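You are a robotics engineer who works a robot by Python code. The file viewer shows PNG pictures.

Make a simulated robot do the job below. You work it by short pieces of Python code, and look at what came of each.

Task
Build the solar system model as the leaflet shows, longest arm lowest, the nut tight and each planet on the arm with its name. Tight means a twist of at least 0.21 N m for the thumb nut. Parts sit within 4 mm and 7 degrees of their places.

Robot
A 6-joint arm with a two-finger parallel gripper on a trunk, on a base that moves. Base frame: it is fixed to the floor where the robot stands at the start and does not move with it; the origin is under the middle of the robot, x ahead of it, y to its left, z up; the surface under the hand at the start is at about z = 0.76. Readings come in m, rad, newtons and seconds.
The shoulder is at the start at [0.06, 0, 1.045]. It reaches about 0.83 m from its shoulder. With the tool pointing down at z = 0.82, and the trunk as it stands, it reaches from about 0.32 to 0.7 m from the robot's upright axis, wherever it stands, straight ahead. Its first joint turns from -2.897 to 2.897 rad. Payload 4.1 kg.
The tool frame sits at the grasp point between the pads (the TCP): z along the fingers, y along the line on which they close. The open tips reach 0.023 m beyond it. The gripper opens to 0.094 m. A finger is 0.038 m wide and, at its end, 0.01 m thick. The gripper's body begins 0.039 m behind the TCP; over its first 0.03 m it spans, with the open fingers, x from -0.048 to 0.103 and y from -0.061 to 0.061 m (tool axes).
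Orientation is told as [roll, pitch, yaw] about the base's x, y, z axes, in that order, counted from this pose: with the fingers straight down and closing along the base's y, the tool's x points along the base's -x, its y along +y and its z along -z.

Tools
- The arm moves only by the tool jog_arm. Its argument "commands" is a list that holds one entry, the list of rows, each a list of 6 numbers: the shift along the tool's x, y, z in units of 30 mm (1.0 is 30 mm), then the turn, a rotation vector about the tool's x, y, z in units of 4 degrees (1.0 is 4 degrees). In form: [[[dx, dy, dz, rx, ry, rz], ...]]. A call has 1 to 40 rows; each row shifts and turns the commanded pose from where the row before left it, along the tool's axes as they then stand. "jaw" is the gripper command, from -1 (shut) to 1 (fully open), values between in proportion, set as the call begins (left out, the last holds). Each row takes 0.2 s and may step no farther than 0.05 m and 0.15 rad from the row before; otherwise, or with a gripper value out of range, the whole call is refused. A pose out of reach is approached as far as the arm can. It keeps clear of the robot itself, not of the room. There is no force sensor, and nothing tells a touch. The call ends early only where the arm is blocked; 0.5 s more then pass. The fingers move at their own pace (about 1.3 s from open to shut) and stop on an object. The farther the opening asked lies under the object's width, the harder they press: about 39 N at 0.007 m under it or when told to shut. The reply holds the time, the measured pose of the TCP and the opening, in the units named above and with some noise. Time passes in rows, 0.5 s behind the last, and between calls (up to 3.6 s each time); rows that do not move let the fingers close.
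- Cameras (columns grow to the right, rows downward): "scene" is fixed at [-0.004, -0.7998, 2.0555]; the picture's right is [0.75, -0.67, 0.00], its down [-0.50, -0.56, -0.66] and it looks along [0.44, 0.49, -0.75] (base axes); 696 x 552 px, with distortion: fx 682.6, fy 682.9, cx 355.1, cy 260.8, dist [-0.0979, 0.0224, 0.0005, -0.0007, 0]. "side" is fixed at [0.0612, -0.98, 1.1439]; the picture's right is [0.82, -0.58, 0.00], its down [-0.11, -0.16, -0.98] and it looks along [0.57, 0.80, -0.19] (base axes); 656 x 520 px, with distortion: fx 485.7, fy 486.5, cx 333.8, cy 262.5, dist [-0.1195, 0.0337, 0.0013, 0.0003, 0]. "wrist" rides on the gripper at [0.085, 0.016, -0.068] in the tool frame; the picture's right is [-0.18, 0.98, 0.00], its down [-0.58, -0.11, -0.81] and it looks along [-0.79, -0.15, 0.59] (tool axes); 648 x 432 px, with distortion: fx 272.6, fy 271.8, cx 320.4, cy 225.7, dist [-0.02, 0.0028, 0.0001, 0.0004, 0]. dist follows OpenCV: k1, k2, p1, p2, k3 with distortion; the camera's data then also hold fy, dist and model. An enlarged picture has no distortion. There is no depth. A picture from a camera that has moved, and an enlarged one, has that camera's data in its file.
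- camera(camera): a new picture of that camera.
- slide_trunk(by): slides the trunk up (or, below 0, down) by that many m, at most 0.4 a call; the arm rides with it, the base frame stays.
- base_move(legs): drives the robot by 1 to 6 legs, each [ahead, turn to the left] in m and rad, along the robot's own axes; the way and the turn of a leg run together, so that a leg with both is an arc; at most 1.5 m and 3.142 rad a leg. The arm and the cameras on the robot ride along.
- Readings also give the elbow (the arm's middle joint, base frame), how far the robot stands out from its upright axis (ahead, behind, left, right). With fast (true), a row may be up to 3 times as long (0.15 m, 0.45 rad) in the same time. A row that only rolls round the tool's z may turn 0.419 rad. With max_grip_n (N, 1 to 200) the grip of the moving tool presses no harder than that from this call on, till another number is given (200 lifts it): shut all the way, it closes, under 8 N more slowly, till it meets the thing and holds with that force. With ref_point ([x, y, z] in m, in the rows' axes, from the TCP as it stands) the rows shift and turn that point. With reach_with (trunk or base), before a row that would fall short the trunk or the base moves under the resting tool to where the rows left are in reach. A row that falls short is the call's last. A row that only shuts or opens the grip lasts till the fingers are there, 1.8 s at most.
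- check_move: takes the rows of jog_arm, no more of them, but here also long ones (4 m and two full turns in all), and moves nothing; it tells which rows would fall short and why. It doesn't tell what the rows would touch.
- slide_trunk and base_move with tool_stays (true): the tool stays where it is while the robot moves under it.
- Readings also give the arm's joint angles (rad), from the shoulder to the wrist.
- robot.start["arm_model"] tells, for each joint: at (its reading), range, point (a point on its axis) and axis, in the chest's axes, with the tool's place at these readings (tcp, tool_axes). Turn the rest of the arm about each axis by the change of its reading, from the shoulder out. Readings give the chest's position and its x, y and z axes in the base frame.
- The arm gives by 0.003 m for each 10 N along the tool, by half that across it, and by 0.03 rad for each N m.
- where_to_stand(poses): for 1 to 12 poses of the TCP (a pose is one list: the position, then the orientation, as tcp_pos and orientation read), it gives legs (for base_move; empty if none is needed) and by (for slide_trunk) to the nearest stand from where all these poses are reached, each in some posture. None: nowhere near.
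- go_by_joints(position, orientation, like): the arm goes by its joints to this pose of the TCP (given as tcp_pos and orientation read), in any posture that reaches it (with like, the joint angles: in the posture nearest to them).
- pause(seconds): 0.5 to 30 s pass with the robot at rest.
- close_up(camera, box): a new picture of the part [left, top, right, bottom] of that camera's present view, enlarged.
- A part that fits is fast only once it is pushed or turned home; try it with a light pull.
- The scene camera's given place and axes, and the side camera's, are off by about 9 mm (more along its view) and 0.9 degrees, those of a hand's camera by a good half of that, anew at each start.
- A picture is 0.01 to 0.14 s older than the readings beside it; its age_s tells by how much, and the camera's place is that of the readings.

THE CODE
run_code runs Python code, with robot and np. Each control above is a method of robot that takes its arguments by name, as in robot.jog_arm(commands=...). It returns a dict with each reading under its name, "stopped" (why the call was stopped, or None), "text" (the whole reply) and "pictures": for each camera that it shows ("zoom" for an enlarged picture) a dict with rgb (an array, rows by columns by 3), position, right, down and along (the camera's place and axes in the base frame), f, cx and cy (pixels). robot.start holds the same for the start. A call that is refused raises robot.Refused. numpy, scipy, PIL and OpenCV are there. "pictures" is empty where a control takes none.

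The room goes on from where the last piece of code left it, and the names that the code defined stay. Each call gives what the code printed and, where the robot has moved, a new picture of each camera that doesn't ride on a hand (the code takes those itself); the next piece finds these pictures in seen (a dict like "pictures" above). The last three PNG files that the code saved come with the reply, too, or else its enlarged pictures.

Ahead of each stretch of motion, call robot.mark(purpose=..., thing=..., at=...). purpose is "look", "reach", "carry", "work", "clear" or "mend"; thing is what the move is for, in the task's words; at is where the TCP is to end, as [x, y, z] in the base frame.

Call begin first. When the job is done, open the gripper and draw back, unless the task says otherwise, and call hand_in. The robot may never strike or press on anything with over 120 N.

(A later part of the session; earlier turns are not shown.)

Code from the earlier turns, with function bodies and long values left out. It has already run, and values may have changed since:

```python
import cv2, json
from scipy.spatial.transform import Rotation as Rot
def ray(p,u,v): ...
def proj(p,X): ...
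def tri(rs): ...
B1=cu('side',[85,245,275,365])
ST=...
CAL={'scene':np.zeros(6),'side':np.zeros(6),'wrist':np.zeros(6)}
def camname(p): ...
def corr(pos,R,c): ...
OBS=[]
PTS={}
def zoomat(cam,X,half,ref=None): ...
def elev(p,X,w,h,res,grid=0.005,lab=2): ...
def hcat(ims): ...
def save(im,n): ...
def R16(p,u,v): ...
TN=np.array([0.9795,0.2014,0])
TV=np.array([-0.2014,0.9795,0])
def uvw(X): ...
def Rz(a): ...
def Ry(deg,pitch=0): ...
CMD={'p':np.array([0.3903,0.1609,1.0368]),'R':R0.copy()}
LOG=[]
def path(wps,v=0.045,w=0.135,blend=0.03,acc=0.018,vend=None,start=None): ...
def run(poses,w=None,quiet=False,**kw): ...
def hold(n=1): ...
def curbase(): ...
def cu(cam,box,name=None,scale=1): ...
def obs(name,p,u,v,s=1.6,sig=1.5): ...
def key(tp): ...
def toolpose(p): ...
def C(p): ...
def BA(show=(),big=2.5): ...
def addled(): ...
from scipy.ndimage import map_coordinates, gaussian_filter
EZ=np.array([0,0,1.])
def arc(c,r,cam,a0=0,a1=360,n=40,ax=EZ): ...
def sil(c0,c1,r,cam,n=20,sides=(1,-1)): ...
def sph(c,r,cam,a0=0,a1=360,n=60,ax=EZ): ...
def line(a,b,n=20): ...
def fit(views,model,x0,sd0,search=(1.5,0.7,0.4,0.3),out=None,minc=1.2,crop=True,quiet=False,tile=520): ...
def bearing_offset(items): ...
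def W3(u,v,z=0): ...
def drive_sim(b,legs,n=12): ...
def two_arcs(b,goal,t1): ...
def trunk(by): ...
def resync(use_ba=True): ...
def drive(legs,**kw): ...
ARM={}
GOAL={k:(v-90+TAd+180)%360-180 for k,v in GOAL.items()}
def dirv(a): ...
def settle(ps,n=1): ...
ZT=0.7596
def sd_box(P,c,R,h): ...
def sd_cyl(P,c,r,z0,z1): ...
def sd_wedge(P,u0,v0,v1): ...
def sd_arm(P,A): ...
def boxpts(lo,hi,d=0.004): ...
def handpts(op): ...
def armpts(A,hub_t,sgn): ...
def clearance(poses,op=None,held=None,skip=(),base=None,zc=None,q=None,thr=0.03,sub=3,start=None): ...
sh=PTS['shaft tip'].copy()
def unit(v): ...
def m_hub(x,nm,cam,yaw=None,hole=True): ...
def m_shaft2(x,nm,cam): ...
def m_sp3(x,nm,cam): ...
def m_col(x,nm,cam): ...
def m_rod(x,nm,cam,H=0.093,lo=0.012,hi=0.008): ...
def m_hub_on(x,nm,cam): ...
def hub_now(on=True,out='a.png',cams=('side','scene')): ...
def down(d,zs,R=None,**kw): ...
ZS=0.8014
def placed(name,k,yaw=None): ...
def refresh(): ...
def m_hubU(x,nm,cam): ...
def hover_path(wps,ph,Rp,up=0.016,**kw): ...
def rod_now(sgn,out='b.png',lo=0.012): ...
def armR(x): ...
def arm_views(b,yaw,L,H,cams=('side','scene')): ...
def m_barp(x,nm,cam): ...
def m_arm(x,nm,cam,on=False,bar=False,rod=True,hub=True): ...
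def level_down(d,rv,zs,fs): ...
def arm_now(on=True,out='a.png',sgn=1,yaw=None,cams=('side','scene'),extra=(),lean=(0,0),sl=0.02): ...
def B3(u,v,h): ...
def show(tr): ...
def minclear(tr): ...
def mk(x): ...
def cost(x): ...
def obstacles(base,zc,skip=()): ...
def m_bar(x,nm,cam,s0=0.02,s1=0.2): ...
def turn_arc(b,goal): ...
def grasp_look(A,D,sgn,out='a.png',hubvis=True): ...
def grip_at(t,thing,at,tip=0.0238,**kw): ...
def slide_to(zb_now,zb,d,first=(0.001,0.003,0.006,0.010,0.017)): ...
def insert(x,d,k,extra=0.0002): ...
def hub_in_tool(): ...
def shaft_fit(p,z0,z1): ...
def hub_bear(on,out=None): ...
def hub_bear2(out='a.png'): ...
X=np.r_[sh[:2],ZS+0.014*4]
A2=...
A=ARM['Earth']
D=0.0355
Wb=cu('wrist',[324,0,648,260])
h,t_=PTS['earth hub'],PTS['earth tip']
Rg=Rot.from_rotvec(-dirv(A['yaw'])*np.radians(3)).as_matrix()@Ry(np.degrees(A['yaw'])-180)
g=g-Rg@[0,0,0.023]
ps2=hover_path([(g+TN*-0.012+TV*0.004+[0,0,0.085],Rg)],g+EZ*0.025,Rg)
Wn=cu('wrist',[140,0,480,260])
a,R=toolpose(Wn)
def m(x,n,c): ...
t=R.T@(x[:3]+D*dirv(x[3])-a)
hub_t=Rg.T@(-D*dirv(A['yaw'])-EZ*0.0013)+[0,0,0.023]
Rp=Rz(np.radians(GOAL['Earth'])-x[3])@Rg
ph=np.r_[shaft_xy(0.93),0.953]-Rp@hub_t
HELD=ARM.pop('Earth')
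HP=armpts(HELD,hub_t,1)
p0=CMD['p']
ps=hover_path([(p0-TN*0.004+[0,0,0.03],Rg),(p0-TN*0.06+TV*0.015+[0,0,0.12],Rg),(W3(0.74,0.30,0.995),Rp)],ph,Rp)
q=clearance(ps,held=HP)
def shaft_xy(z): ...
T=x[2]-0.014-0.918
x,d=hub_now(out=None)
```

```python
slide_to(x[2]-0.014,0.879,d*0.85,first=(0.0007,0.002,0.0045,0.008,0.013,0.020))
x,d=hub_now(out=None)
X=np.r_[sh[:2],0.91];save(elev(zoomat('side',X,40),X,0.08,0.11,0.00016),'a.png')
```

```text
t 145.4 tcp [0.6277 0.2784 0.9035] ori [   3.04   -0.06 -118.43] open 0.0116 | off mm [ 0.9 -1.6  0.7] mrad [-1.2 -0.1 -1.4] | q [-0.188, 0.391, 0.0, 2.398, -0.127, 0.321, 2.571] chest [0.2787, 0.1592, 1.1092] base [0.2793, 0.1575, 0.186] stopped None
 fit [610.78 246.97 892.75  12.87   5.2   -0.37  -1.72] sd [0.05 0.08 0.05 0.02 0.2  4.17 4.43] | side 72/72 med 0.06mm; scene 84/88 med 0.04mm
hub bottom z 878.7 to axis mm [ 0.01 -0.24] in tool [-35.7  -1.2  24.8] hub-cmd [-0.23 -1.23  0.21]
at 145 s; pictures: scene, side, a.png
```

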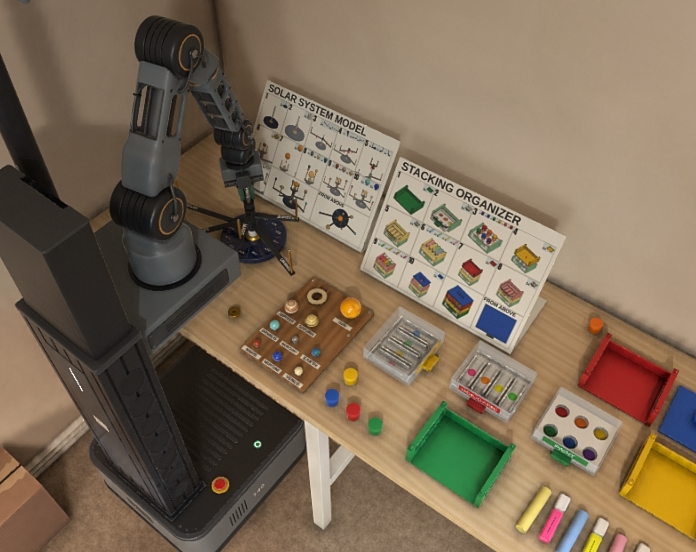

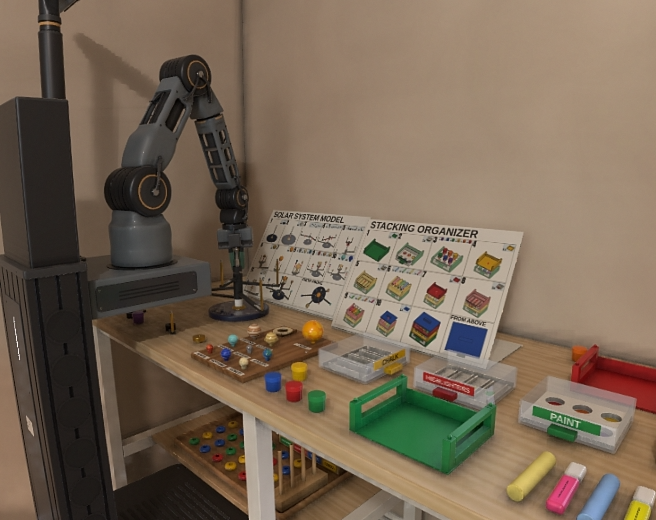

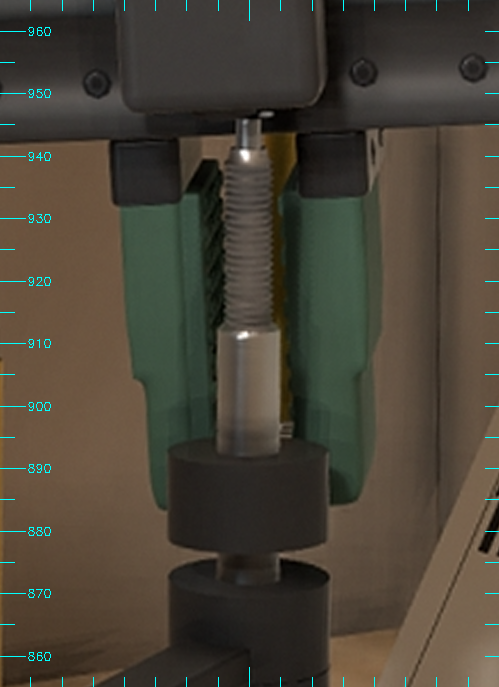

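```python
robot.mark(purpose='clear',thing='Earth arm',at=[0.628,0.279,0.99])
run(hold(1),w=0.026)
X=np.r_[sh[:2],0.89];save(elev(zoomat('side',X,40),X,0.08,0.07,0.00016),'a.png')
```

```text
t 146.1 tcp [0.6277 0.2786 0.9034] ori [   3.04   -0.06 -118.43] open 0.0255 | off mm [ 0.9 -1.4  0.6] mrad [-1.2 -0.1 -1.4] | q [-0.188, 0.393, 0.0, 2.398, -0.127, 0.321, 2.571] chest [0.2787, 0.1591, 1.1092] base [0.2794, 0.1575, 0.186] stopped None
at 146 s; pictures: scene, side, a.png
```

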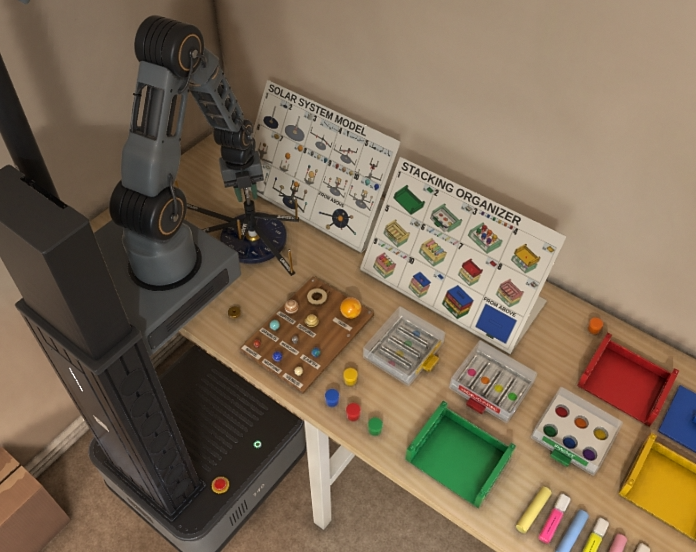

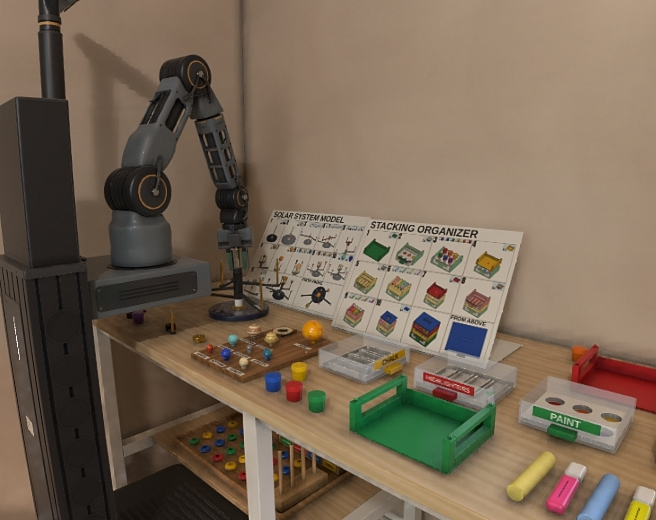

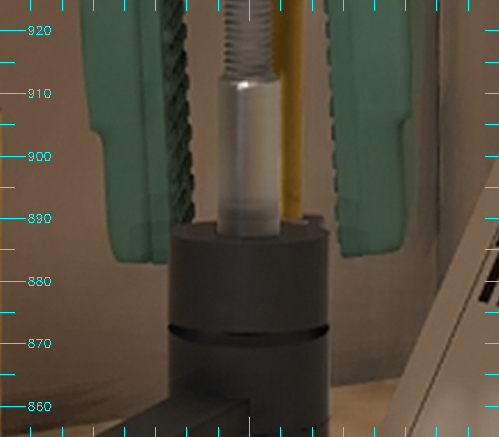

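```python
placed('Earth',5)
b1=curbase()[0]
for leg in([[-0.26,0.85]],[[-0.27,0.95]],[[-0.25,1.0]],[[-0.28,1.05]]):
    tr=drive_sim(b1,leg);show(tr);e=tr[-1];s_=np.r_[e[:2],0]+0.06*dirv(e[2])
    print('   ',{k:round(float(np.linalg.norm((W3(*v)-s_)[:2])),3) for k,v in dict(nut=(0.44,-0.008),merarm=(0.438,0.124),mars=(0.402,-0.115),sun=(0.596,-0.23),earthrod=(0.694,0.173),juprod=(0.709,0.02),neprod=(0.604,0.328),shaft=(0.648,0.119)).items()})
print('purple',tri([R16(A2,264,346),R16(B1,305,455)]))
```

```text
end u,v,h [ 0.074 -0.002] 48.2 {'left leg': 0.086, 'mid leg': 0.099, 'wall': 0.14, 'right leg': 0.826, 'carton': 0.063}
    {'nut': 0.33, 'merarm': 0.334, 'mars': 0.328, 'sun': 0.553, 'earthrod': 0.594, 'juprod': 0.595, 'neprod': 0.567, 'shaft': 0.539}
end u,v,h [ 0.073 -0.017] 54.0 {'left leg': 0.086, 'mid leg': 0.099, 'wall': 0.14, 'right leg': 0.806, 'carton': 0.068}
    {'nut': 0.334, 'merarm': 0.343, 'mars': 0.328, 'sun': 0.553, 'earthrod': 0.603, 'juprod': 0.601, 'neprod': 0.578, 'shaft': 0.547}
end u,v,h [ 0.094 -0.013] 56.8 {'left leg': 0.085, 'mid leg': 0.099, 'wall': 0.14, 'right leg': 0.8, 'carton': 0.074}
    {'nut': 0.317, 'merarm': 0.323, 'mars': 0.314, 'sun': 0.54, 'earthrod': 0.584, 'juprod': 0.583, 'neprod': 0.559, 'shaft': 0.528}
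end u,v,h [ 0.073 -0.032] 59.7 {'left leg': 0.086, 'mid leg': 0.099, 'wall': 0.14, 'right leg': 0.786, 'carton': 0.071}
    {'nut': 0.338, 'merarm': 0.351, 'mars': 0.328, 'sun': 0.553, 'earthrod': 0.611, 'juprod': 0.606, 'neprod': 0.588, 'shaft': 0.554}
Traceback (most recent call last):
  File "code84", line 7, in <module>
    print('purple',tri([R16(A2,264,346),R16(B1,305,455)]))
                        ~~~^^^^^^^^^^^^
  File "code14", line 2, in R16
    def R16(p,u,v): return r16(C(p),u,v)
                               ~^^^
  File "code18", line 17, in C
    n=camname(p)
  File "code9", line 11, in camname
    q=np.array(p['position'])
               ~^^^^^^^^^^^^
IndexError: only integers, slices (`:`), ellipsis (`...`), numpy.newaxis (`None`) and integer or boolean arrays are valid indices
at 146 s; pictures: none, as the robot has not moved
```

```python
leg=[[-0.255,0.9]];tr=drive_sim(b1,leg);show(tr);hd=np.degrees(tr[-1][2]-b1[2])
A=ARM['Venus'];p0=CMD['p']
tp_=np.r_[b1[:2],1.015]+Rz(b1[2])@[0.41,-0.02,0];yw=np.degrees(A['yaw'])-hd
ps=path([(p0+[0,0,0.092],CMD['R']),(tp_,Ry(yw))],acc=0.014,blend=0.02);clearance(ps,op=0.026)
run(ps,w=0.036)
robot.mark(purpose='reach',thing='Venus arm',at=[float(A['hub'][0]),float(A['hub'][1]),0.787])
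drive(leg)
addled()
print('tool u,v',uvw(ST['pos']))
Pv=[zoomat(c,np.array([0.36,0.36,0.78]),45) for c in('side','scene')];Pw=cu('wrist',[100,0,540,290])
save(hcat([p['rgb'] for p in Pv]+[Pw['rgb']]),'a.png')
```

```text
end u,v,h [ 0.082 -0.006] 51.1 {'left leg': 0.085, 'mid leg': 0.099, 'wall': 0.14, 'right leg': 0.817, 'carton': 0.067}
IK err 0.0000 qmin [-0.19  0.11  0.    2.2  -0.11  0.36  0.37] qmax [0.06 0.35 0.   2.4  0.   0.76 2.56]
  near: body-shaft 8.8@0, fingers-Earth arm 8.8@0, body-Earth arm 8.9@0, fingers-shaft 15.0@0, fingers-Mars arm 15.7@0, fingers-Jupiter arm 28.1@0
t 150.2 tcp [0.6845 0.2176 1.0136] ori [  0.06  -0.34 -13.35] open 0.0358 | off mm [-0.3 -1.1 -1.4] mrad [-0.4 -6.1 -4.7] | q [0.058, 0.176, 0.0, 2.204, 0.002, 0.757, 0.367] chest [0.2786, 0.1591, 1.1092] base [0.2794, 0.1575, 0.186] stopped None
t 153.1 tcp [0.2904 0.3657 1.0152] ori [ 0.   -0.29 37.87] open 0.0358 | off mm [0. 0. 0.] mrad [0. 0. 0.] | q [0.058, 0.176, 0.0, 2.206, 0.0, 0.756, 0.37] chest [0.0817, 0.0122, 1.1095] base [0.0827, 0.0142, 1.086] stopped None
stand u,v [ 0.0839 -0.0027] heading to table 50.6 chest ((0.0817, 0.0122, np.float64(1.0880510220237363)), 1.1095)
scene lamp off mm [0.87 1.37]
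side lamp off mm [0.49 1.37]
tool u,v [0.3581 0.2997 1.0152]
at 153 s; pictures: scene, side
```

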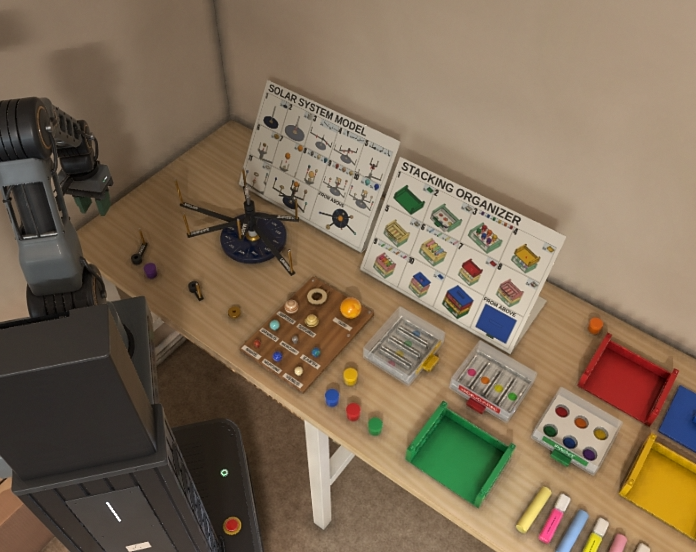

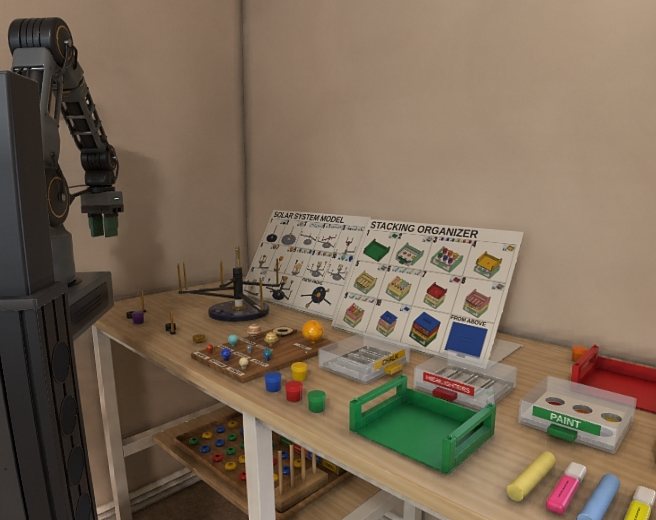

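```python
def rod_fit(name,search=(4,2.5,1.5,0.8,0.4),tile=260):
    A=ARM[name];b=A['hub']-EZ*0.014;mid=b+dirv(A['yaw'])*A['L']+EZ*A['H']*0.6;V=[zoomat(c,mid,42) for c in('side','scene')]
    def m(x,n,c):
        e=dirv(x[0]);R=Rot.from_rotvec(np.cross(EZ,e)*x[1]+e*x[2]).as_matrix();ax=R@EZ;f=b+R@e*A['L']+EZ*x[3]
        return sil(f+ax*0.02,f+ax*(A['H']-0.007),0.00295,c,30)+sph(f+ax*(A['H']-0.002),0.002,c,-80,80,12,ax=ax)
    best=None
    for dy in(0,-0.02,0.02,-0.05,0.05):
        x=fit(V,m,[A['yaw']+dy,A.get('droop',0.015),0,0],[0.05,0.02,0.01,0.001],search=search,quiet=True,tile=tile)
        sc=0
        for p in V:
            f=m(x,camname(p),C(p)['position']);uv=proj(C(p),(f[0]+f[1])/2);px=np.stack([map_coordinates(p['rgb'][...,j].astype(float),[uv[:,1],uv[:,0]],order=1) for j in range(3)],1)
            sc+=np.mean((px[:,0]-px[:,2])/(px[:,0]+1)>0.6)
        if best is None or sc>best[0]+0.05: best=(sc,x,fit.img)
        if sc>1.7: break
    sc,x,img=best;e=dirv(x[0]);R=Rot.from_rotvec(np.cross(EZ,e)*x[1]+e*x[2]).as_matrix();tip=b+R@e*A['L']+EZ*x[3]+R@EZ*A['H']
    print(name,'direction %.1f (leaflet %.1f) droop %.0f roll %.0f mrad score %.1f'%(np.degrees(x[0]),GOAL[name],x[1]*1000,x[2]*1000,sc),'tip',tip)
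    if sc>1.2: A.update(yaw=x[0],droop=x[1],tip=tip)
    return img
ims=[rod_fit(n) for n in('Neptune','Uranus','Saturn','Jupiter','Mars','Earth')]
save(hcat(ims),'a.png');save(hcat([p['rgb'] for p in Pv]),'b.png')
```

```text
Neptune direction 113.0 (leaflet 113.6) droop 20 roll -33 mrad score 2.0 tip [0.5235 0.4439 0.8839]
Uranus direction -96.9 (leaflet -96.2) droop 24 roll 31 mrad score 1.7 tip [0.5845 0.0542 0.9074]
Saturn direction 157.3 (leaflet 156.7) droop 31 roll -43 mrad score 2.0 tip [0.4634 0.3043 0.9068]
Jupiter direction -48.1 (leaflet -46.7) droop -15 roll -82 mrad score 1.9 tip [0.6923 0.165  0.9186]
Mars direction -140.3 (leaflet -140.4) droop 5 roll -13 mrad score 2.0 tip [0.5408 0.1872 0.9261]
Earth direction 61.8 (leaflet 61.3) droop 113 roll 17 mrad score 2.0 tip [0.6488 0.3151 0.9327]
at 153 s; pictures: a.png, b.png
```

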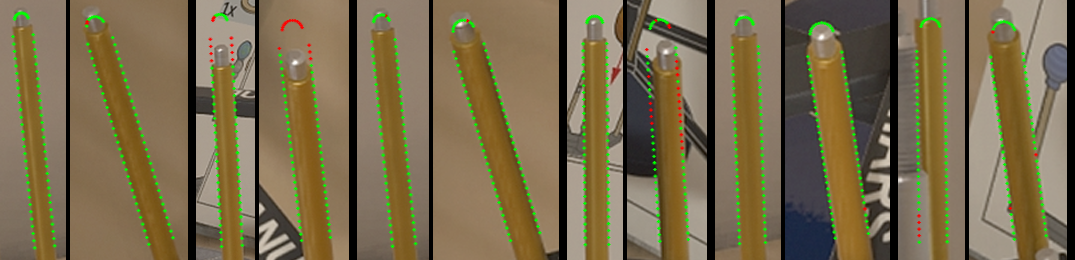

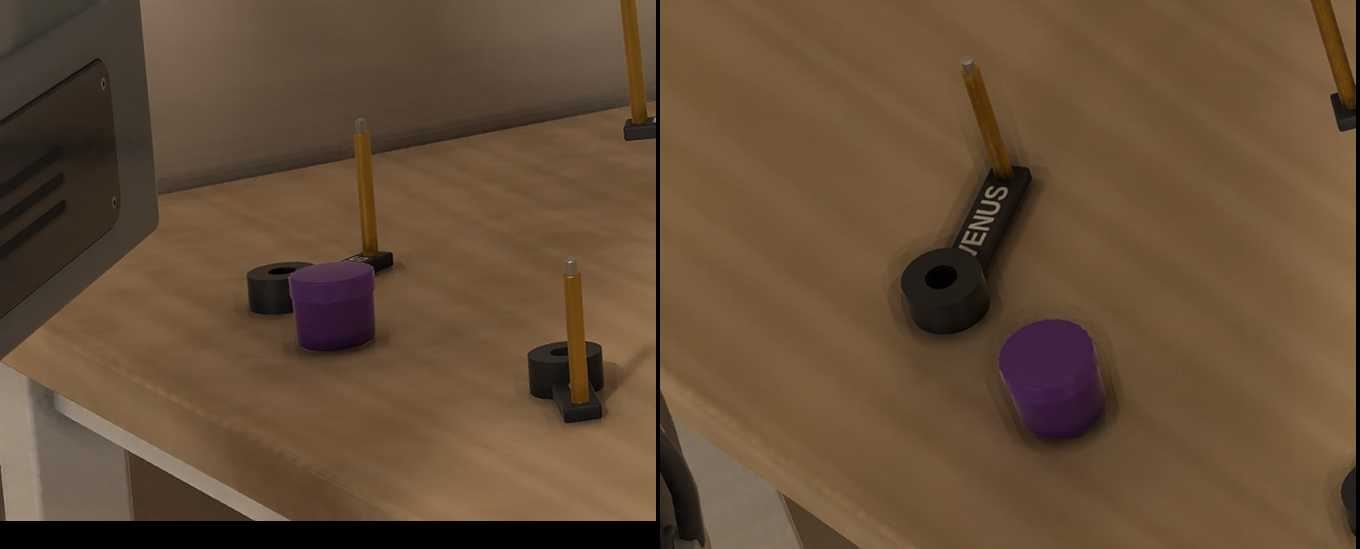

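```python
for n in('Neptune','Uranus','Saturn','Jupiter','Mars','Earth'): ARM[n]['yaw']=np.radians(GOAL[n])
PUR=tri([ray(C(Pv[0]),332,275),ray(C(Pv[1]),387,353)])[0];print('pot',PUR)
_obst2=obstacles
def obstacles(base,zc,skip=()):
    O=_obst2(base,zc,skip);O['purple']=lambda P:sd_cyl(P,PUR,0.0145,0.76,PUR[2]);return O
refresh();A=ARM['Venus'];resync()
trunk(-0.075)
g=np.r_[A['hub'][:2],ZT+0.027];Rg=Ry(np.degrees(A['yaw']))
ps=hover_path([(g+[-0.005,-0.002,0.075],Rg)],g+EZ*0.022,Rg);q=clearance(ps,op=0.036);clearance([(g,Rg)],start=ps[-1],q=q,op=0.036)
run(ps)
t=grasp_look(A,0,-1)
```

```text
pot [0.3503 0.3184 0.7852]
t 154.6 tcp [0.2905 0.3653 0.9396] ori [ 0.   -0.29 37.87] open 0.0358 | off mm [ 0.1 -0.4 -0.8] mrad [0. 0. 0.] | q [0.056, 0.173, 0.0, 2.204, 0.0, 0.757, 0.37] chest [0.0819, 0.0122, 1.0347] base [0.0828, 0.0142, 1.088] stopped None
IK err 0.0000 qmin [ 0.07  0.21  0.    2.06 -0.    0.47  0.26] qmax [ 0.16  0.61  0.    2.19 -0.    0.73  0.36]
  near: fingers-Venus arm 13.5@8, fingers-purple 14.9@8, fingers-table 26.0@8
IK err 0.0000 qmin [ 0.16  0.67  0.    2.05 -0.    0.42  0.26] qmax [ 0.16  0.67  0.    2.05 -0.    0.42  0.26]
  near: fingers-table 4.0@0, fingers-Venus arm 5.1@0, fingers-purple 12.4@0, body-Venus arm 12.7@0
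t 156.6 tcp [0.3444 0.3808 0.8084] ori [ 0.06 -0.11 38.45] open 0.0358 | off mm [-0.6 -0.6 -0.2] mrad [ 2.  -0.9 -0.1] | q [0.155, 0.611, 0.0, 2.066, 0.0, 0.463, 0.262] chest [0.0818, 0.0122, 1.0347] base [0.0828, 0.0142, 1.088] stopped None
 fit [345.26 381.5  759.27 739.62] sd [0.19 0.08 0.25 2.88] | wrist 128/140 med 0.08mm
grasp point on table, in tool mm [-0.5  0.1 48.3] yaw diff 3.93
at 157 s; pictures: scene, side, a.png
```

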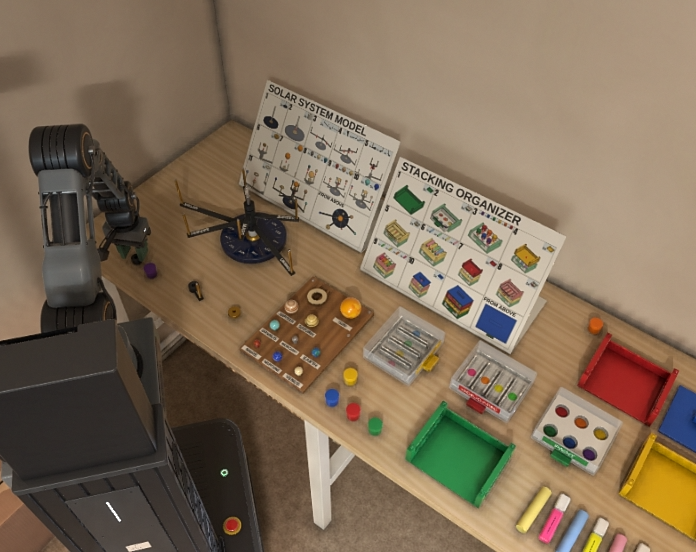

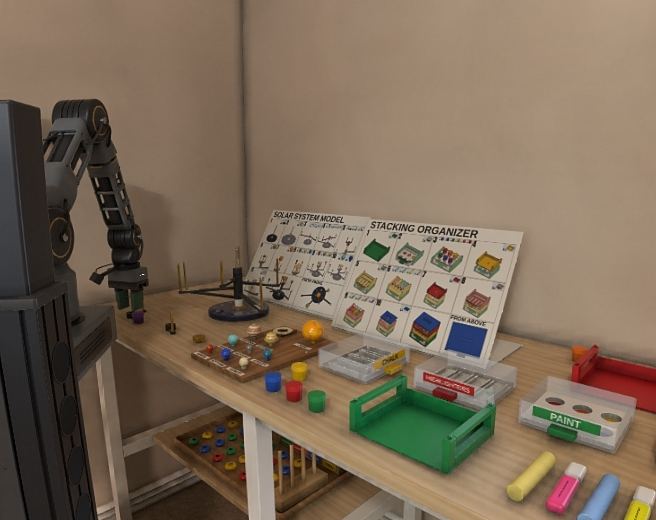

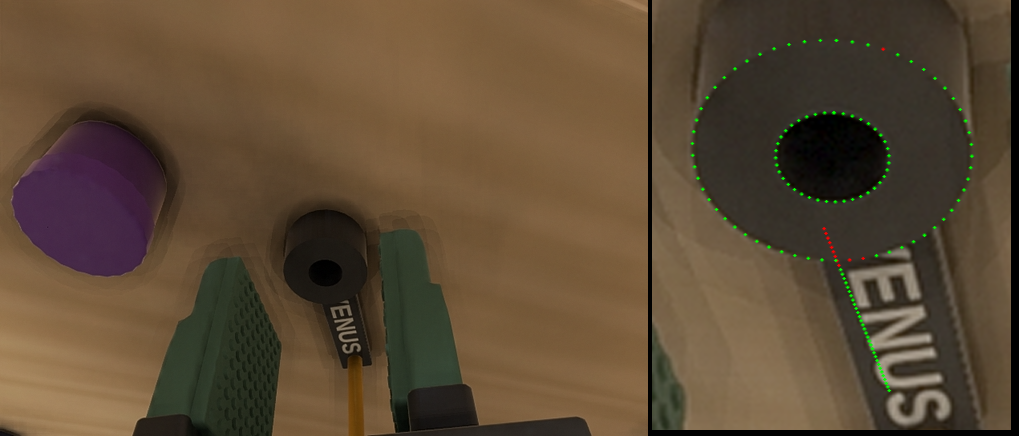

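```python
hub_t=np.array([0,0,0.027]);Rp=Ry(GOAL['Venus']);ph=np.r_[shaft_xy(0.93),0.954]-Rp@hub_t
grip_at(t*[0,0,1],'Venus arm',ph-EZ*0.068,tip=0.027)
assert 0.021<ST['open']<0.027
def hub_in_tool():
    W=zoomat('wrist',ST['pos']+ST['R']@(hub_t-[0,0,0.007]),90);a,R=toolpose(W)
    x=fit([W],lambda x,n,c:m_hub(x,n,c),[*(a+R@(hub_t-[0,0,0.014])),0.0129,0.00524,*(-R[:2,2])],[.002,.002,.001,.00003,.00003,.005,.005],search=(2,1.2,0.6,0.3),minc=0.7,tile=400)
    return R.T@(x[:3]-a)+[0,0,0.014],W
ht,_=hub_in_tool();print('hub in tool',ht);hub_t=np.array([ht[0],0,ht[2]]);ph=np.r_[shaft_xy(0.93),0.954]-Rp@hub_t
HELD=ARM.pop('Venus');HP=armpts(HELD,hub_t,-1);p0=CMD['p']
ps=hover_path([(p0+[0.005,0,0.07],Rg),(p0+(ph-p0)*[0.15,0.15,0]+[0,0,0.195],Ry(25)),(p0+(ph-p0)*[0.6,0.6,0]+[0,0,0.215],Ry(5))],ph,Rp);q=clearance(ps,held=HP)
clearance(path([(ph-[0,0,0.0686],Rp)],start=(ph,Rp)),held=HP,start=(ph,Rp),q=q)
run(ps)
def hub_bear3(on,out='a.png'):
    "hub held between the fingers"
    X=ST['pos']+ST['R']@(hub_t-[0,0,0.014]);zb=X[2]-0.014;its=[];ims=[]
    W=zoomat('wrist',X-EZ*0.018,95);a,R=toolpose(W)
    A_=fit([W],lambda x,n,c:arc(np.array(x[:3]),0.0129,c,-120,120,60)+arc(np.array(x[:3])-EZ*0.014,0.0129,c,-80,80,36)+([] if on else arc(np.array(x[:3]),0.00524,c,n=40)),[*(a+R@(hub_t-[0,0,0.014]))],[.001,.001,.0005],search=(1.5,1,0.6,0.3),minc=0.7,tile=300);ims.append(fit.img)
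    if on:
        def m(x,n,c):
            t=np.array(x[:3]);return sph(t-EZ*0.002,0.002,c,-70,70,20)+sil(t-EZ*0.0095,t-EZ*0.014,0.0039,c,14)+sil(t-EZ*0.002,t-EZ*0.004,0.002,c,8)
        B_=fit([W],m,[A_[0],A_[1],0.9475+(A_[2]-X[2])],[.001,.001,.001],search=(1.5,1,0.6,0.3),minc=0.7,tile=300)
    else:
        B_=fit([W],lambda x,n,c:sil(np.r_[x[:2],0.916],np.r_[x[:2],min(0.936,zb-0.02)],0.0039,c,30)+sil(np.r_[x[:2],0.902],np.r_[x[:2],0.910],0.005,c,14),A_[:2],[.0007,.0007],search=(2,1.2,0.6,0.3),minc=0.7,tile=300);B_=np.r_[B_,0.92]
    ims.append(fit.img);its.append((W,A_,B_))
    S=zoomat('side',X-EZ*0.02,42)
    A2_=fit([S],m_hub_on,[*X,0.01283,0.0052,0,0],[.0015,.0015,.002,.00002,.00003,.003,.003],search=(2,1.2,0.6,0.3),tile=300);ims.append(fit.img)
    B2_=shaft_fit(S,0.902,zb-0.004);ims.append(fit.img);its.append((S,A2_,B2_))
    d=bearing_offset(its);print('to axis mm',np.round(d*1000,2),'hub bottom z',round((A2_[2]-0.014)*1000,1));save(hcat(ims),out)
    return A2_,d
x,d=hub_bear3(False)
```

```text
t 158.4 tcp [0.3449 0.3801 0.7873] ori [ 0.06 -0.11 38.45] open 0.025 | off mm [-0.1 -1.3 -0. ] mrad [ 2.  -0.9 -0.1] | q [0.159, 0.668, 0.0, 2.053, 0.0, 0.415, 0.26] chest [0.0818, 0.0122, 1.0347] base [0.0828, 0.0142, 1.088] stopped None
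 fit [345.22 380.53 773.53  12.91   5.22   1.07  -0.62] sd [0.16 0.07 0.18 0.03 0.02 2.63 2.7 ] | wrist 103/104 med 0.02mm
hub in tool [-0.0003  0.0001  0.0271]
IK err 0.0000 qmin [ 0.16  0.26  0.    1.36 -0.    0.45  0.25] qmax [0.74 0.64 0.   2.06 0.   1.18 0.44]
  near: held-table 4.3@0, fingers-table 8.4@0, held-shaft 13.1@16, fingers-shaft 15.5@16, fingers-purple 17.1@0
IK err 0.0000 qmin [0.74 0.64 0.   1.4  0.   0.98 0.4 ] qmax [0.74 0.72 0.   1.44 0.   1.1  0.4 ]
  near: held-Earth arm 0.0@2, fingers-Earth arm 4.1@2, body-shaft 4.8@2, fingers-shaft 7.5@2, held-shaft 7.9@2, held-Mars arm 14.0@2, body-Earth arm 17.5@2, fingers-Mars arm 18.1@2, held-Jupiter arm 28.0@2
t 162.1 tcp [0.609  0.2453 0.9799] ori [-0.06  0.11 -2.75] open 0.025 | off mm [-1.5 -1.5 -1.2] mrad [-0.9  2.   4. ] | q [0.742, 0.62, 0.0, 1.391, 0.002, 1.134, 0.394] chest [0.0819, 0.0121, 1.0347] base [0.0828, 0.0142, 1.088] stopped None
 fit [609.64 245.95 966.11] sd [0.11 0.05 0.13] | wrist 96/96 med 0.02mm
 fit [632.09 241.33] sd [1.12 0.32] | wrist 40/88 med 0.15mm
 fit [609.78 245.01 966.    12.83   5.2    0.51  -0.1 ] sd [0.67 1.46 0.24 0.02 0.03 2.92 2.93] | side 25/25 med 0.03mm
 fit [610.98 246.78   5.12] sd [0.41 0.92 0.03] | side 120/120 med 0.04mm
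   wrist across [0.3  0.96] 1.79 mm; own fit [ 22.45  -4.62 -46.11]
   side across [-0.91  0.4 ] -0.38 mm; own fit [  1.2    1.77 -66.  ]
to axis mm [1.09 1.53] hub bottom z 952.0
at 162 s; pictures: scene, side, a.png
```

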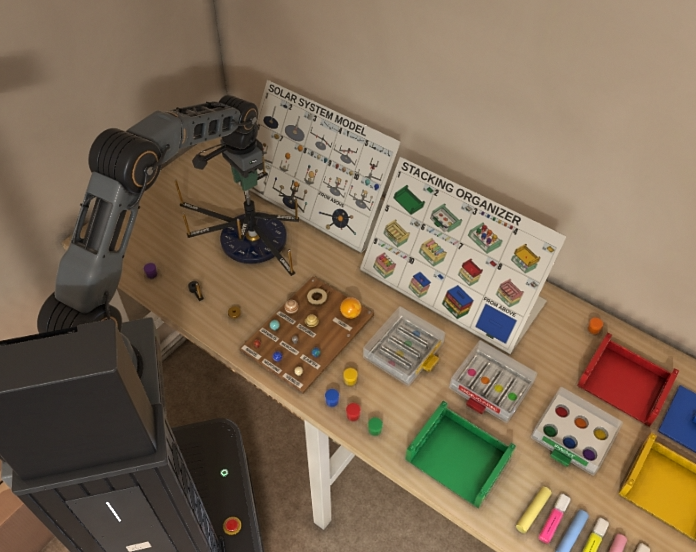

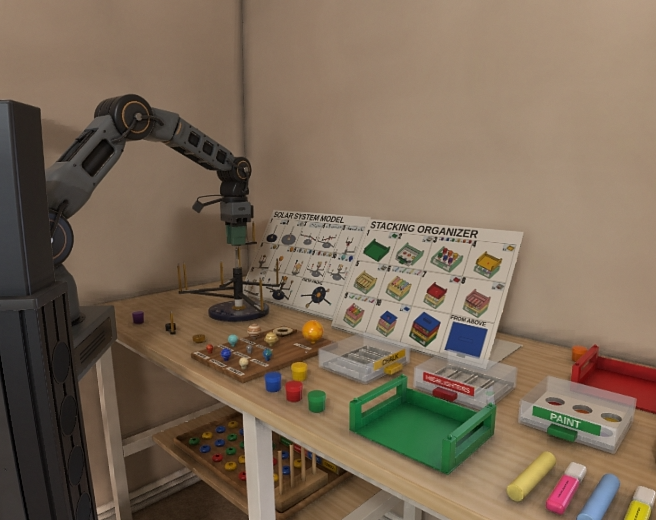

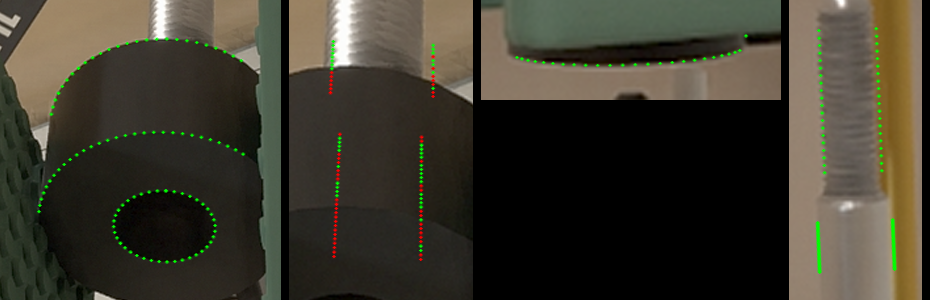

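```python
import scipy.optimize as _so
_ls=_so.least_squares
def least_squares(f,x0,loss='linear',f_scale=1.0,**kw):
    "as scipy's, but with 'cauchy' the first len(x0) residuals (the priors) stay quadratic"
    if loss!='cauchy': return _ls(f,x0,loss=loss,f_scale=f_scale,**kw)
    n=len(x0)
    def g(x):
        r=f(x).copy();e=r[n:]/f_scale;r[n:]=f_scale*np.sign(e)*np.sqrt(np.log1p(e*e));return r
    return _ls(g,x0,**kw)
x,d=hub_bear3(False)
addled()
```

```text
fit [609.64 245.95 966.11] sd [0.11 0.04 0.13] | wrist 96/96 med 0.02mm
 fit [610.43 246.79] sd [0.32 0.09] | wrist 58/88 med 0.02mm
 fit [609.77 244.99 966.    12.83   5.2    0.5   -0.12] sd [0.63 1.36 0.22 0.02 0.03 2.81 2.92] | side 25/25 med 0.03mm
 fit [610.97 246.77   5.12] sd [0.4  0.91 0.02] | side 120/120 med 0.04mm
   wrist across [0.3  0.96] 1.03 mm; own fit [  0.79   0.84 -46.11]
   side across [-0.91  0.4 ] -0.37 mm; own fit [  1.2    1.78 -66.  ]
to axis mm [0.78 0.84] hub bottom z 952.0
scene lamp off mm [0.59 0.13]
side lamp off mm [ 0.66 -0.05]
at 162 s; pictures: a.png
```

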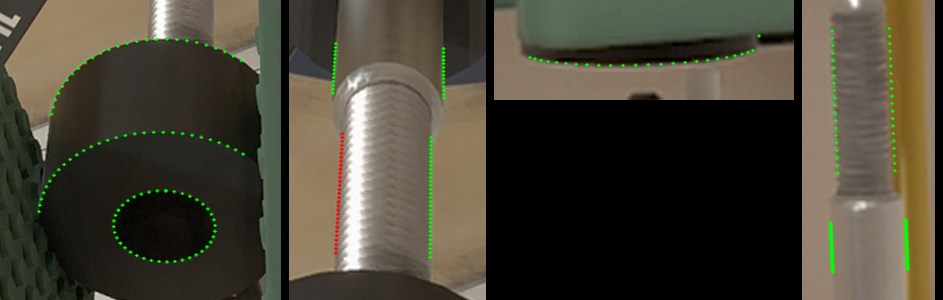

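```python
T=x[2]-0.014-0.918
down(d*0.8,[T*f for f in(0.1,0.3,0.58,0.83,0.97,1)])
x,d=hub_bear3(True,'b.png')
if np.linalg.norm(d)<0.0009:
    slide_to(x[2]-0.014,ZS+0.014*6+0.0007,d*0.7)
    X=np.r_[sh[:2],0.89];save(elev(zoomat('side',X,40),X,0.08,0.07,0.00016),'a.png')
```

```text
t 163.6 tcp [0.6096 0.2461 0.9459] ori [-0.06  0.11 -2.75] open 0.025 | off mm [-1.5 -1.4 -1.2] mrad [-0.9  2.   4. ] | q [0.74, 0.668, 0.0, 1.415, 0.002, 1.059, 0.398] chest [0.0819, 0.0121, 1.0347] base [0.0828, 0.0142, 1.088] stopped None
 fit [610.58 247.16 932.83] sd [0.19 0.08 0.25] | wrist 56/56 med 0.02mm
 fit [609.32 246.   948.62] sd [0.36 0.12 0.3 ] | wrist 64/64 med 0.02mm
 fit [610.34 245.79 932.26  12.83   5.2    0.29   0.09] sd [0.64 1.36 0.26 0.02 0.03 2.97 2.96] | side 24/24 med 0.03mm
 fit [610.77 246.77   4.95] sd [0.4  0.91 0.02] | side 80/80 med 0.02mm
   wrist across [0.3  0.96] -1.49 mm; own fit [-1.26 -1.16 15.79]
   side across [-0.91  0.4 ] 0.0 mm; own fit [  0.43   0.98 -32.26]
to axis mm [-0.61 -1.37] hub bottom z 918.3
at 164 s; pictures: scene, side, b.png
```

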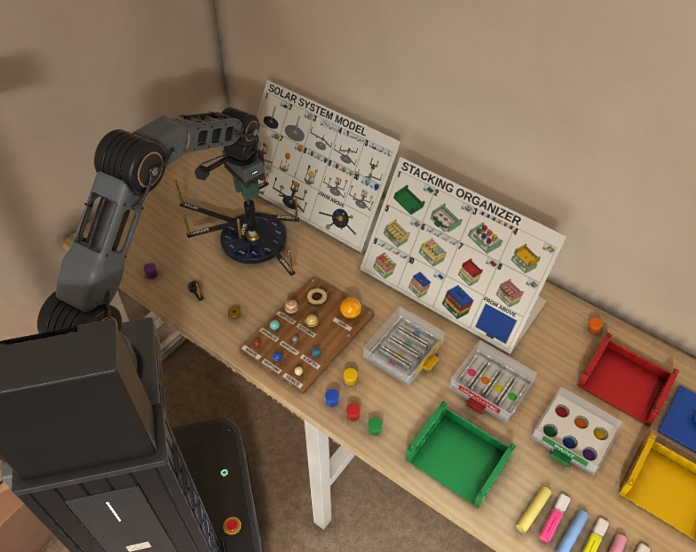

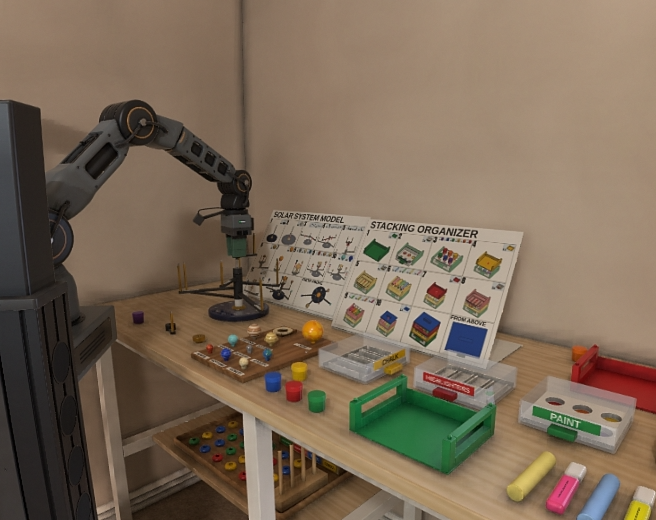

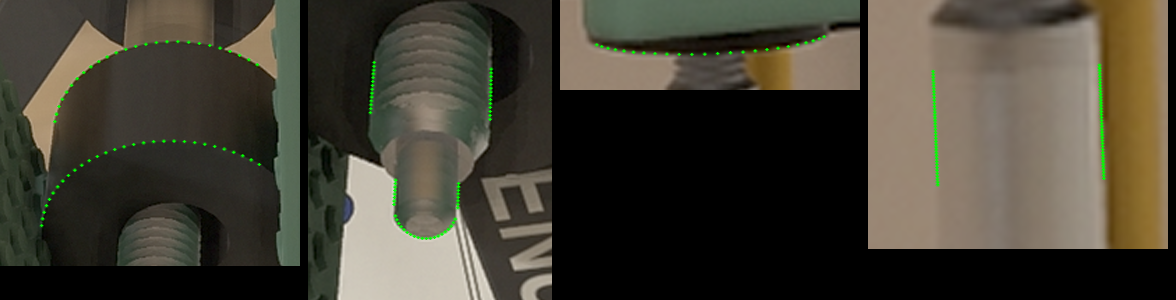

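```python
addled()
def ledpos(tp):
    rs=[]
    for o in OBS:
        if o['name']=='T:led' and key(o['tp'])==key(tp):
            pos,R=corr(o['pos'],o['R'],CAL[o['cam']]);d_=R@np.r_[o['xn'],1];rs.append((pos,unit(d_)))
    return tri(rs)[0] if len(rs)>=2 else None
print(ledpos(LOG[-1]['pos'])-ledpos(LOG[-2]['pos']))
X=ST['pos']+ST['R']@(hub_t-[0,0,0.014]);W=zoomat('wrist',X,60);a,R=toolpose(W)
h=a+R@(hub_t-[0,0,0.014]);im=cv2.resize((255*(W['rgb']/255.)**0.5).astype(np.uint8),None,fx=1.5,fy=1.5,interpolation=cv2.INTER_CUBIC);c=C(W)
for cur,col in((arc(h,0.00524,c['position']),(0,255,0)),(arc(h,0.0129,c['position']),(0,255,0)),(sil(h,h+EZ*0.007,0.0039,c['position']),(255,0,0)),(sil(h+EZ*0.009,h+EZ*0.013,0.002,c['position']),(255,0,0))):
    for u,v in (proj(c,np.vstack(cur))+.5)*1.5-.5: cv2.circle(im,(int(u),int(v)),1,col,-1)
save(im,'a.png')
```

```text
scene lamp off mm [ 0.07 -0.16]
side lamp off mm [0.24 0.35]
[ 0.0012  0.0022 -0.034 ]
at 164 s; pictures: a.png
```

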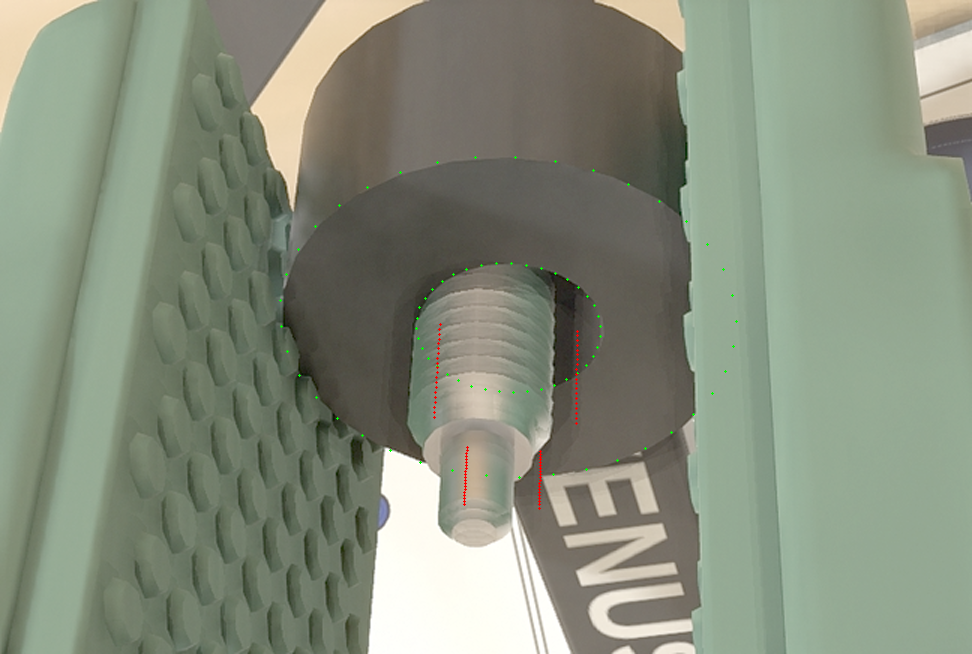

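```python
def ramp_down(d,zs,fs=None,**kw):
    p0=CMD['p'].copy();fs=[min(1,(i+1)/3) for i in range(len(zs))] if fs is None else fs
    return run([(p0+np.r_[np.array(d)*f,-z],CMD['R']) for z,f in zip(zs,fs)],**kw)
T=x[2]-0.014-(ZS+0.014*6+0.0007)
ramp_down(d*0.55,[0.0007,0.002,0.004,0.007,0.011,0.017,0.024,T-0.002,T])
X=np.r_[sh[:2],0.89];save(elev(zoomat('side',X,40),X,0.08,0.07,0.00016),'a.png')
addled();print(ledpos(LOG[-1]['pos'])-ledpos(LOG[-2]['pos']),T)
```

```text
t 165.7 tcp [0.6115 0.2462 0.9134] ori [-0.06  0.   -2.75] open 0.025 | off mm [ 0.7 -0.5 -1.5] mrad [-1.  0.  4.] | q [0.742, 0.712, 0.0, 1.445, 0.002, 0.986, 0.394] chest [0.0818, 0.0122, 1.0348] base [0.0828, 0.0142, 1.088] stopped None
scene lamp off mm [-0.51  0.66]
side lamp off mm [-0.76  0.08]
[-0.0005 -0.0018 -0.0319] 0.032155413005486855
at 166 s; pictures: scene, side, a.png
```

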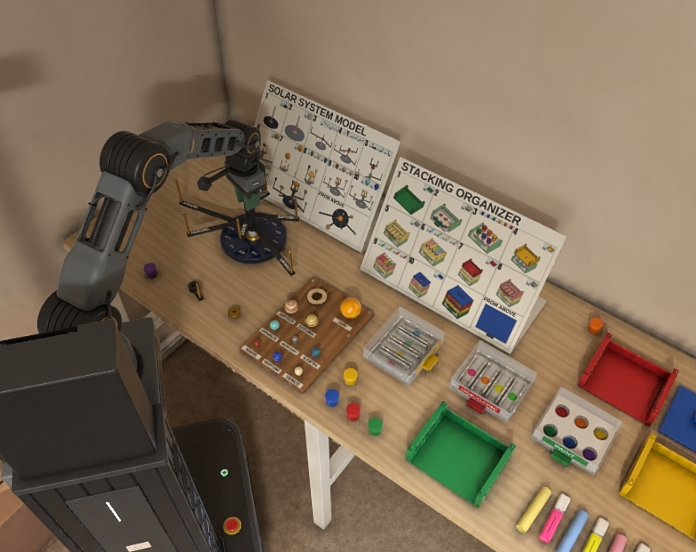

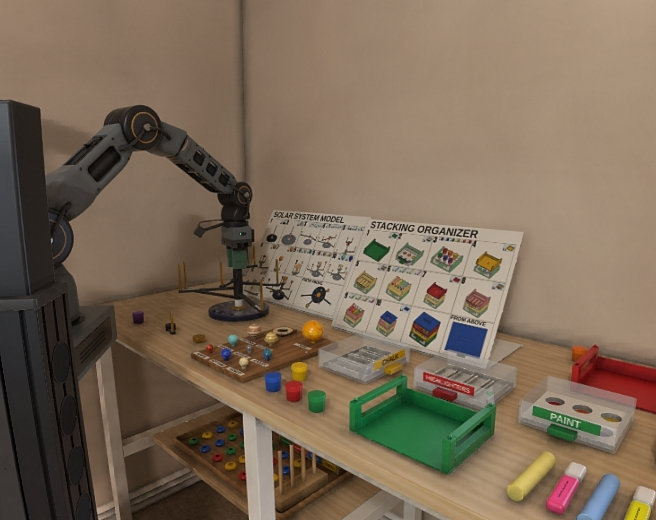

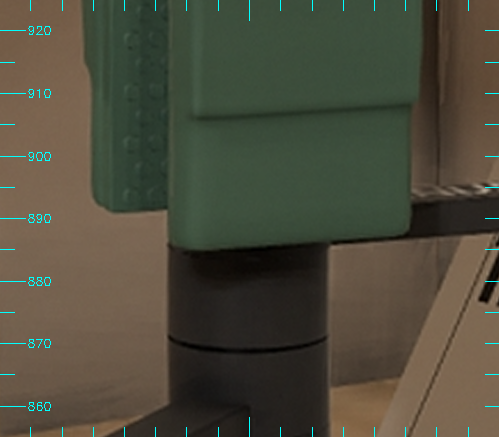

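```python
import inspect
placed('Venus',6)
A=ARM['Mercury'];yawM=np.degrees(A['yaw'])+180;print(yawM)
Rp=Ry(yawM);ph=np.r_[A['hub'][:2],ZT+0.027+0.028]
p0=CMD['p']
ps=hover_path([(np.r_[p0[:2],0.985],CMD['R']),(np.r_[p0[:2]+0.25*(ph-p0)[:2],1.0],Ry(15)),(np.r_[ph[:2]+[0.03,0.005],0.93],Ry(yawM-10)),(np.r_[ph[:2],0.87],Rp)],ph,Rp)
print(len(ps));clearance(ps,op=0.036)
for p,R in ps: print(p.round(3),end='')
```

```text
80.7264700006317
20
IK err 0.0000 qmin [ 0.63  0.23  0.    1.39 -0.    0.36 -0.95] qmax [0.74 0.7  0.   2.31 0.   1.13 0.4 ]
  near: fingers-Venus arm 5.0@0, body-shaft 11.1@0, fingers-Earth arm 11.5@0, fingers-shaft 12.8@2, body-Venus arm 18.4@0, fingers-Mercury arm 19.2@19, body-Earth arm 22.3@0, fingers-Mars arm 24.8@0
[0.611 0.247 0.926][0.611 0.247 0.949][0.608 0.246 0.98 ][0.59  0.243 0.991][0.569 0.239 0.997][0.55  0.236 0.995][0.534 0.233 0.986][0.517 0.23  0.976][0.501 0.227 0.967][0.484 0.224 0.958][0.467 0.221 0.948][0.451 0.218 0.939][0.434 0.215 0.926][0.415 0.212 0.891][0.405 0.21  0.861][0.405 0.21  0.84 ][0.405 0.21  0.831][0.405 0.21  0.823][0.405 0.21  0.817][0.405 0.21  0.815]
at 166 s; pictures: none, as the robot has not moved
```

```python
robot.mark(purpose='clear',thing='Venus arm',at=[0.611,0.247,0.98])
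run(hold(1),w=0.036)
robot.mark(purpose='reach',thing='Mercury arm',at=[float(A['hub'][0]),float(A['hub'][1]),ZT+0.027])
run(ps)
t=grasp_look(A,0,1)
p=zoomat('side',np.array([0.611,0.247,0.89]),70);q=zoomat('scene',np.array([0.611,0.247,0.89]),90);save(hcat([p['rgb'],q['rgb']]),'b.png')
```

```text
t 166.5 tcp [0.6106 0.2445 0.9128] ori [ 0.06  0.11 -2.75] open 0.0354 | off mm [-0.2 -2.2 -2.1] mrad [1.1 1.9 4. ] | q [0.742, 0.714, 0.0, 1.447, 0.003, 0.984, 0.394] chest [0.0819, 0.0121, 1.0347] base [0.0828, 0.0142, 1.086] stopped None
t 170.8 tcp [0.4029 0.2086 0.8134] ori [ 0.   -0.17 80.67] open 0.0354 | off mm [-1.6 -1.3 -1.2] mrad [ 3.  -0.5 -0.9] | q [0.632, 0.482, 0.0, 2.309, 0.005, 0.347, -0.958] chest [0.0818, 0.0122, 1.0347] base [0.0828, 0.0142, 1.088] stopped None
 fit [  404.1    210.43   758.91 -1737.92] sd [0.08 0.17 0.23 3.03] | wrist 122/140 med 0.06mm
grasp point on table, in tool mm [-0.7 -0.6 53.8] yaw diff -0.3
at 171 s; pictures: scene, side, a.png, b.png
```

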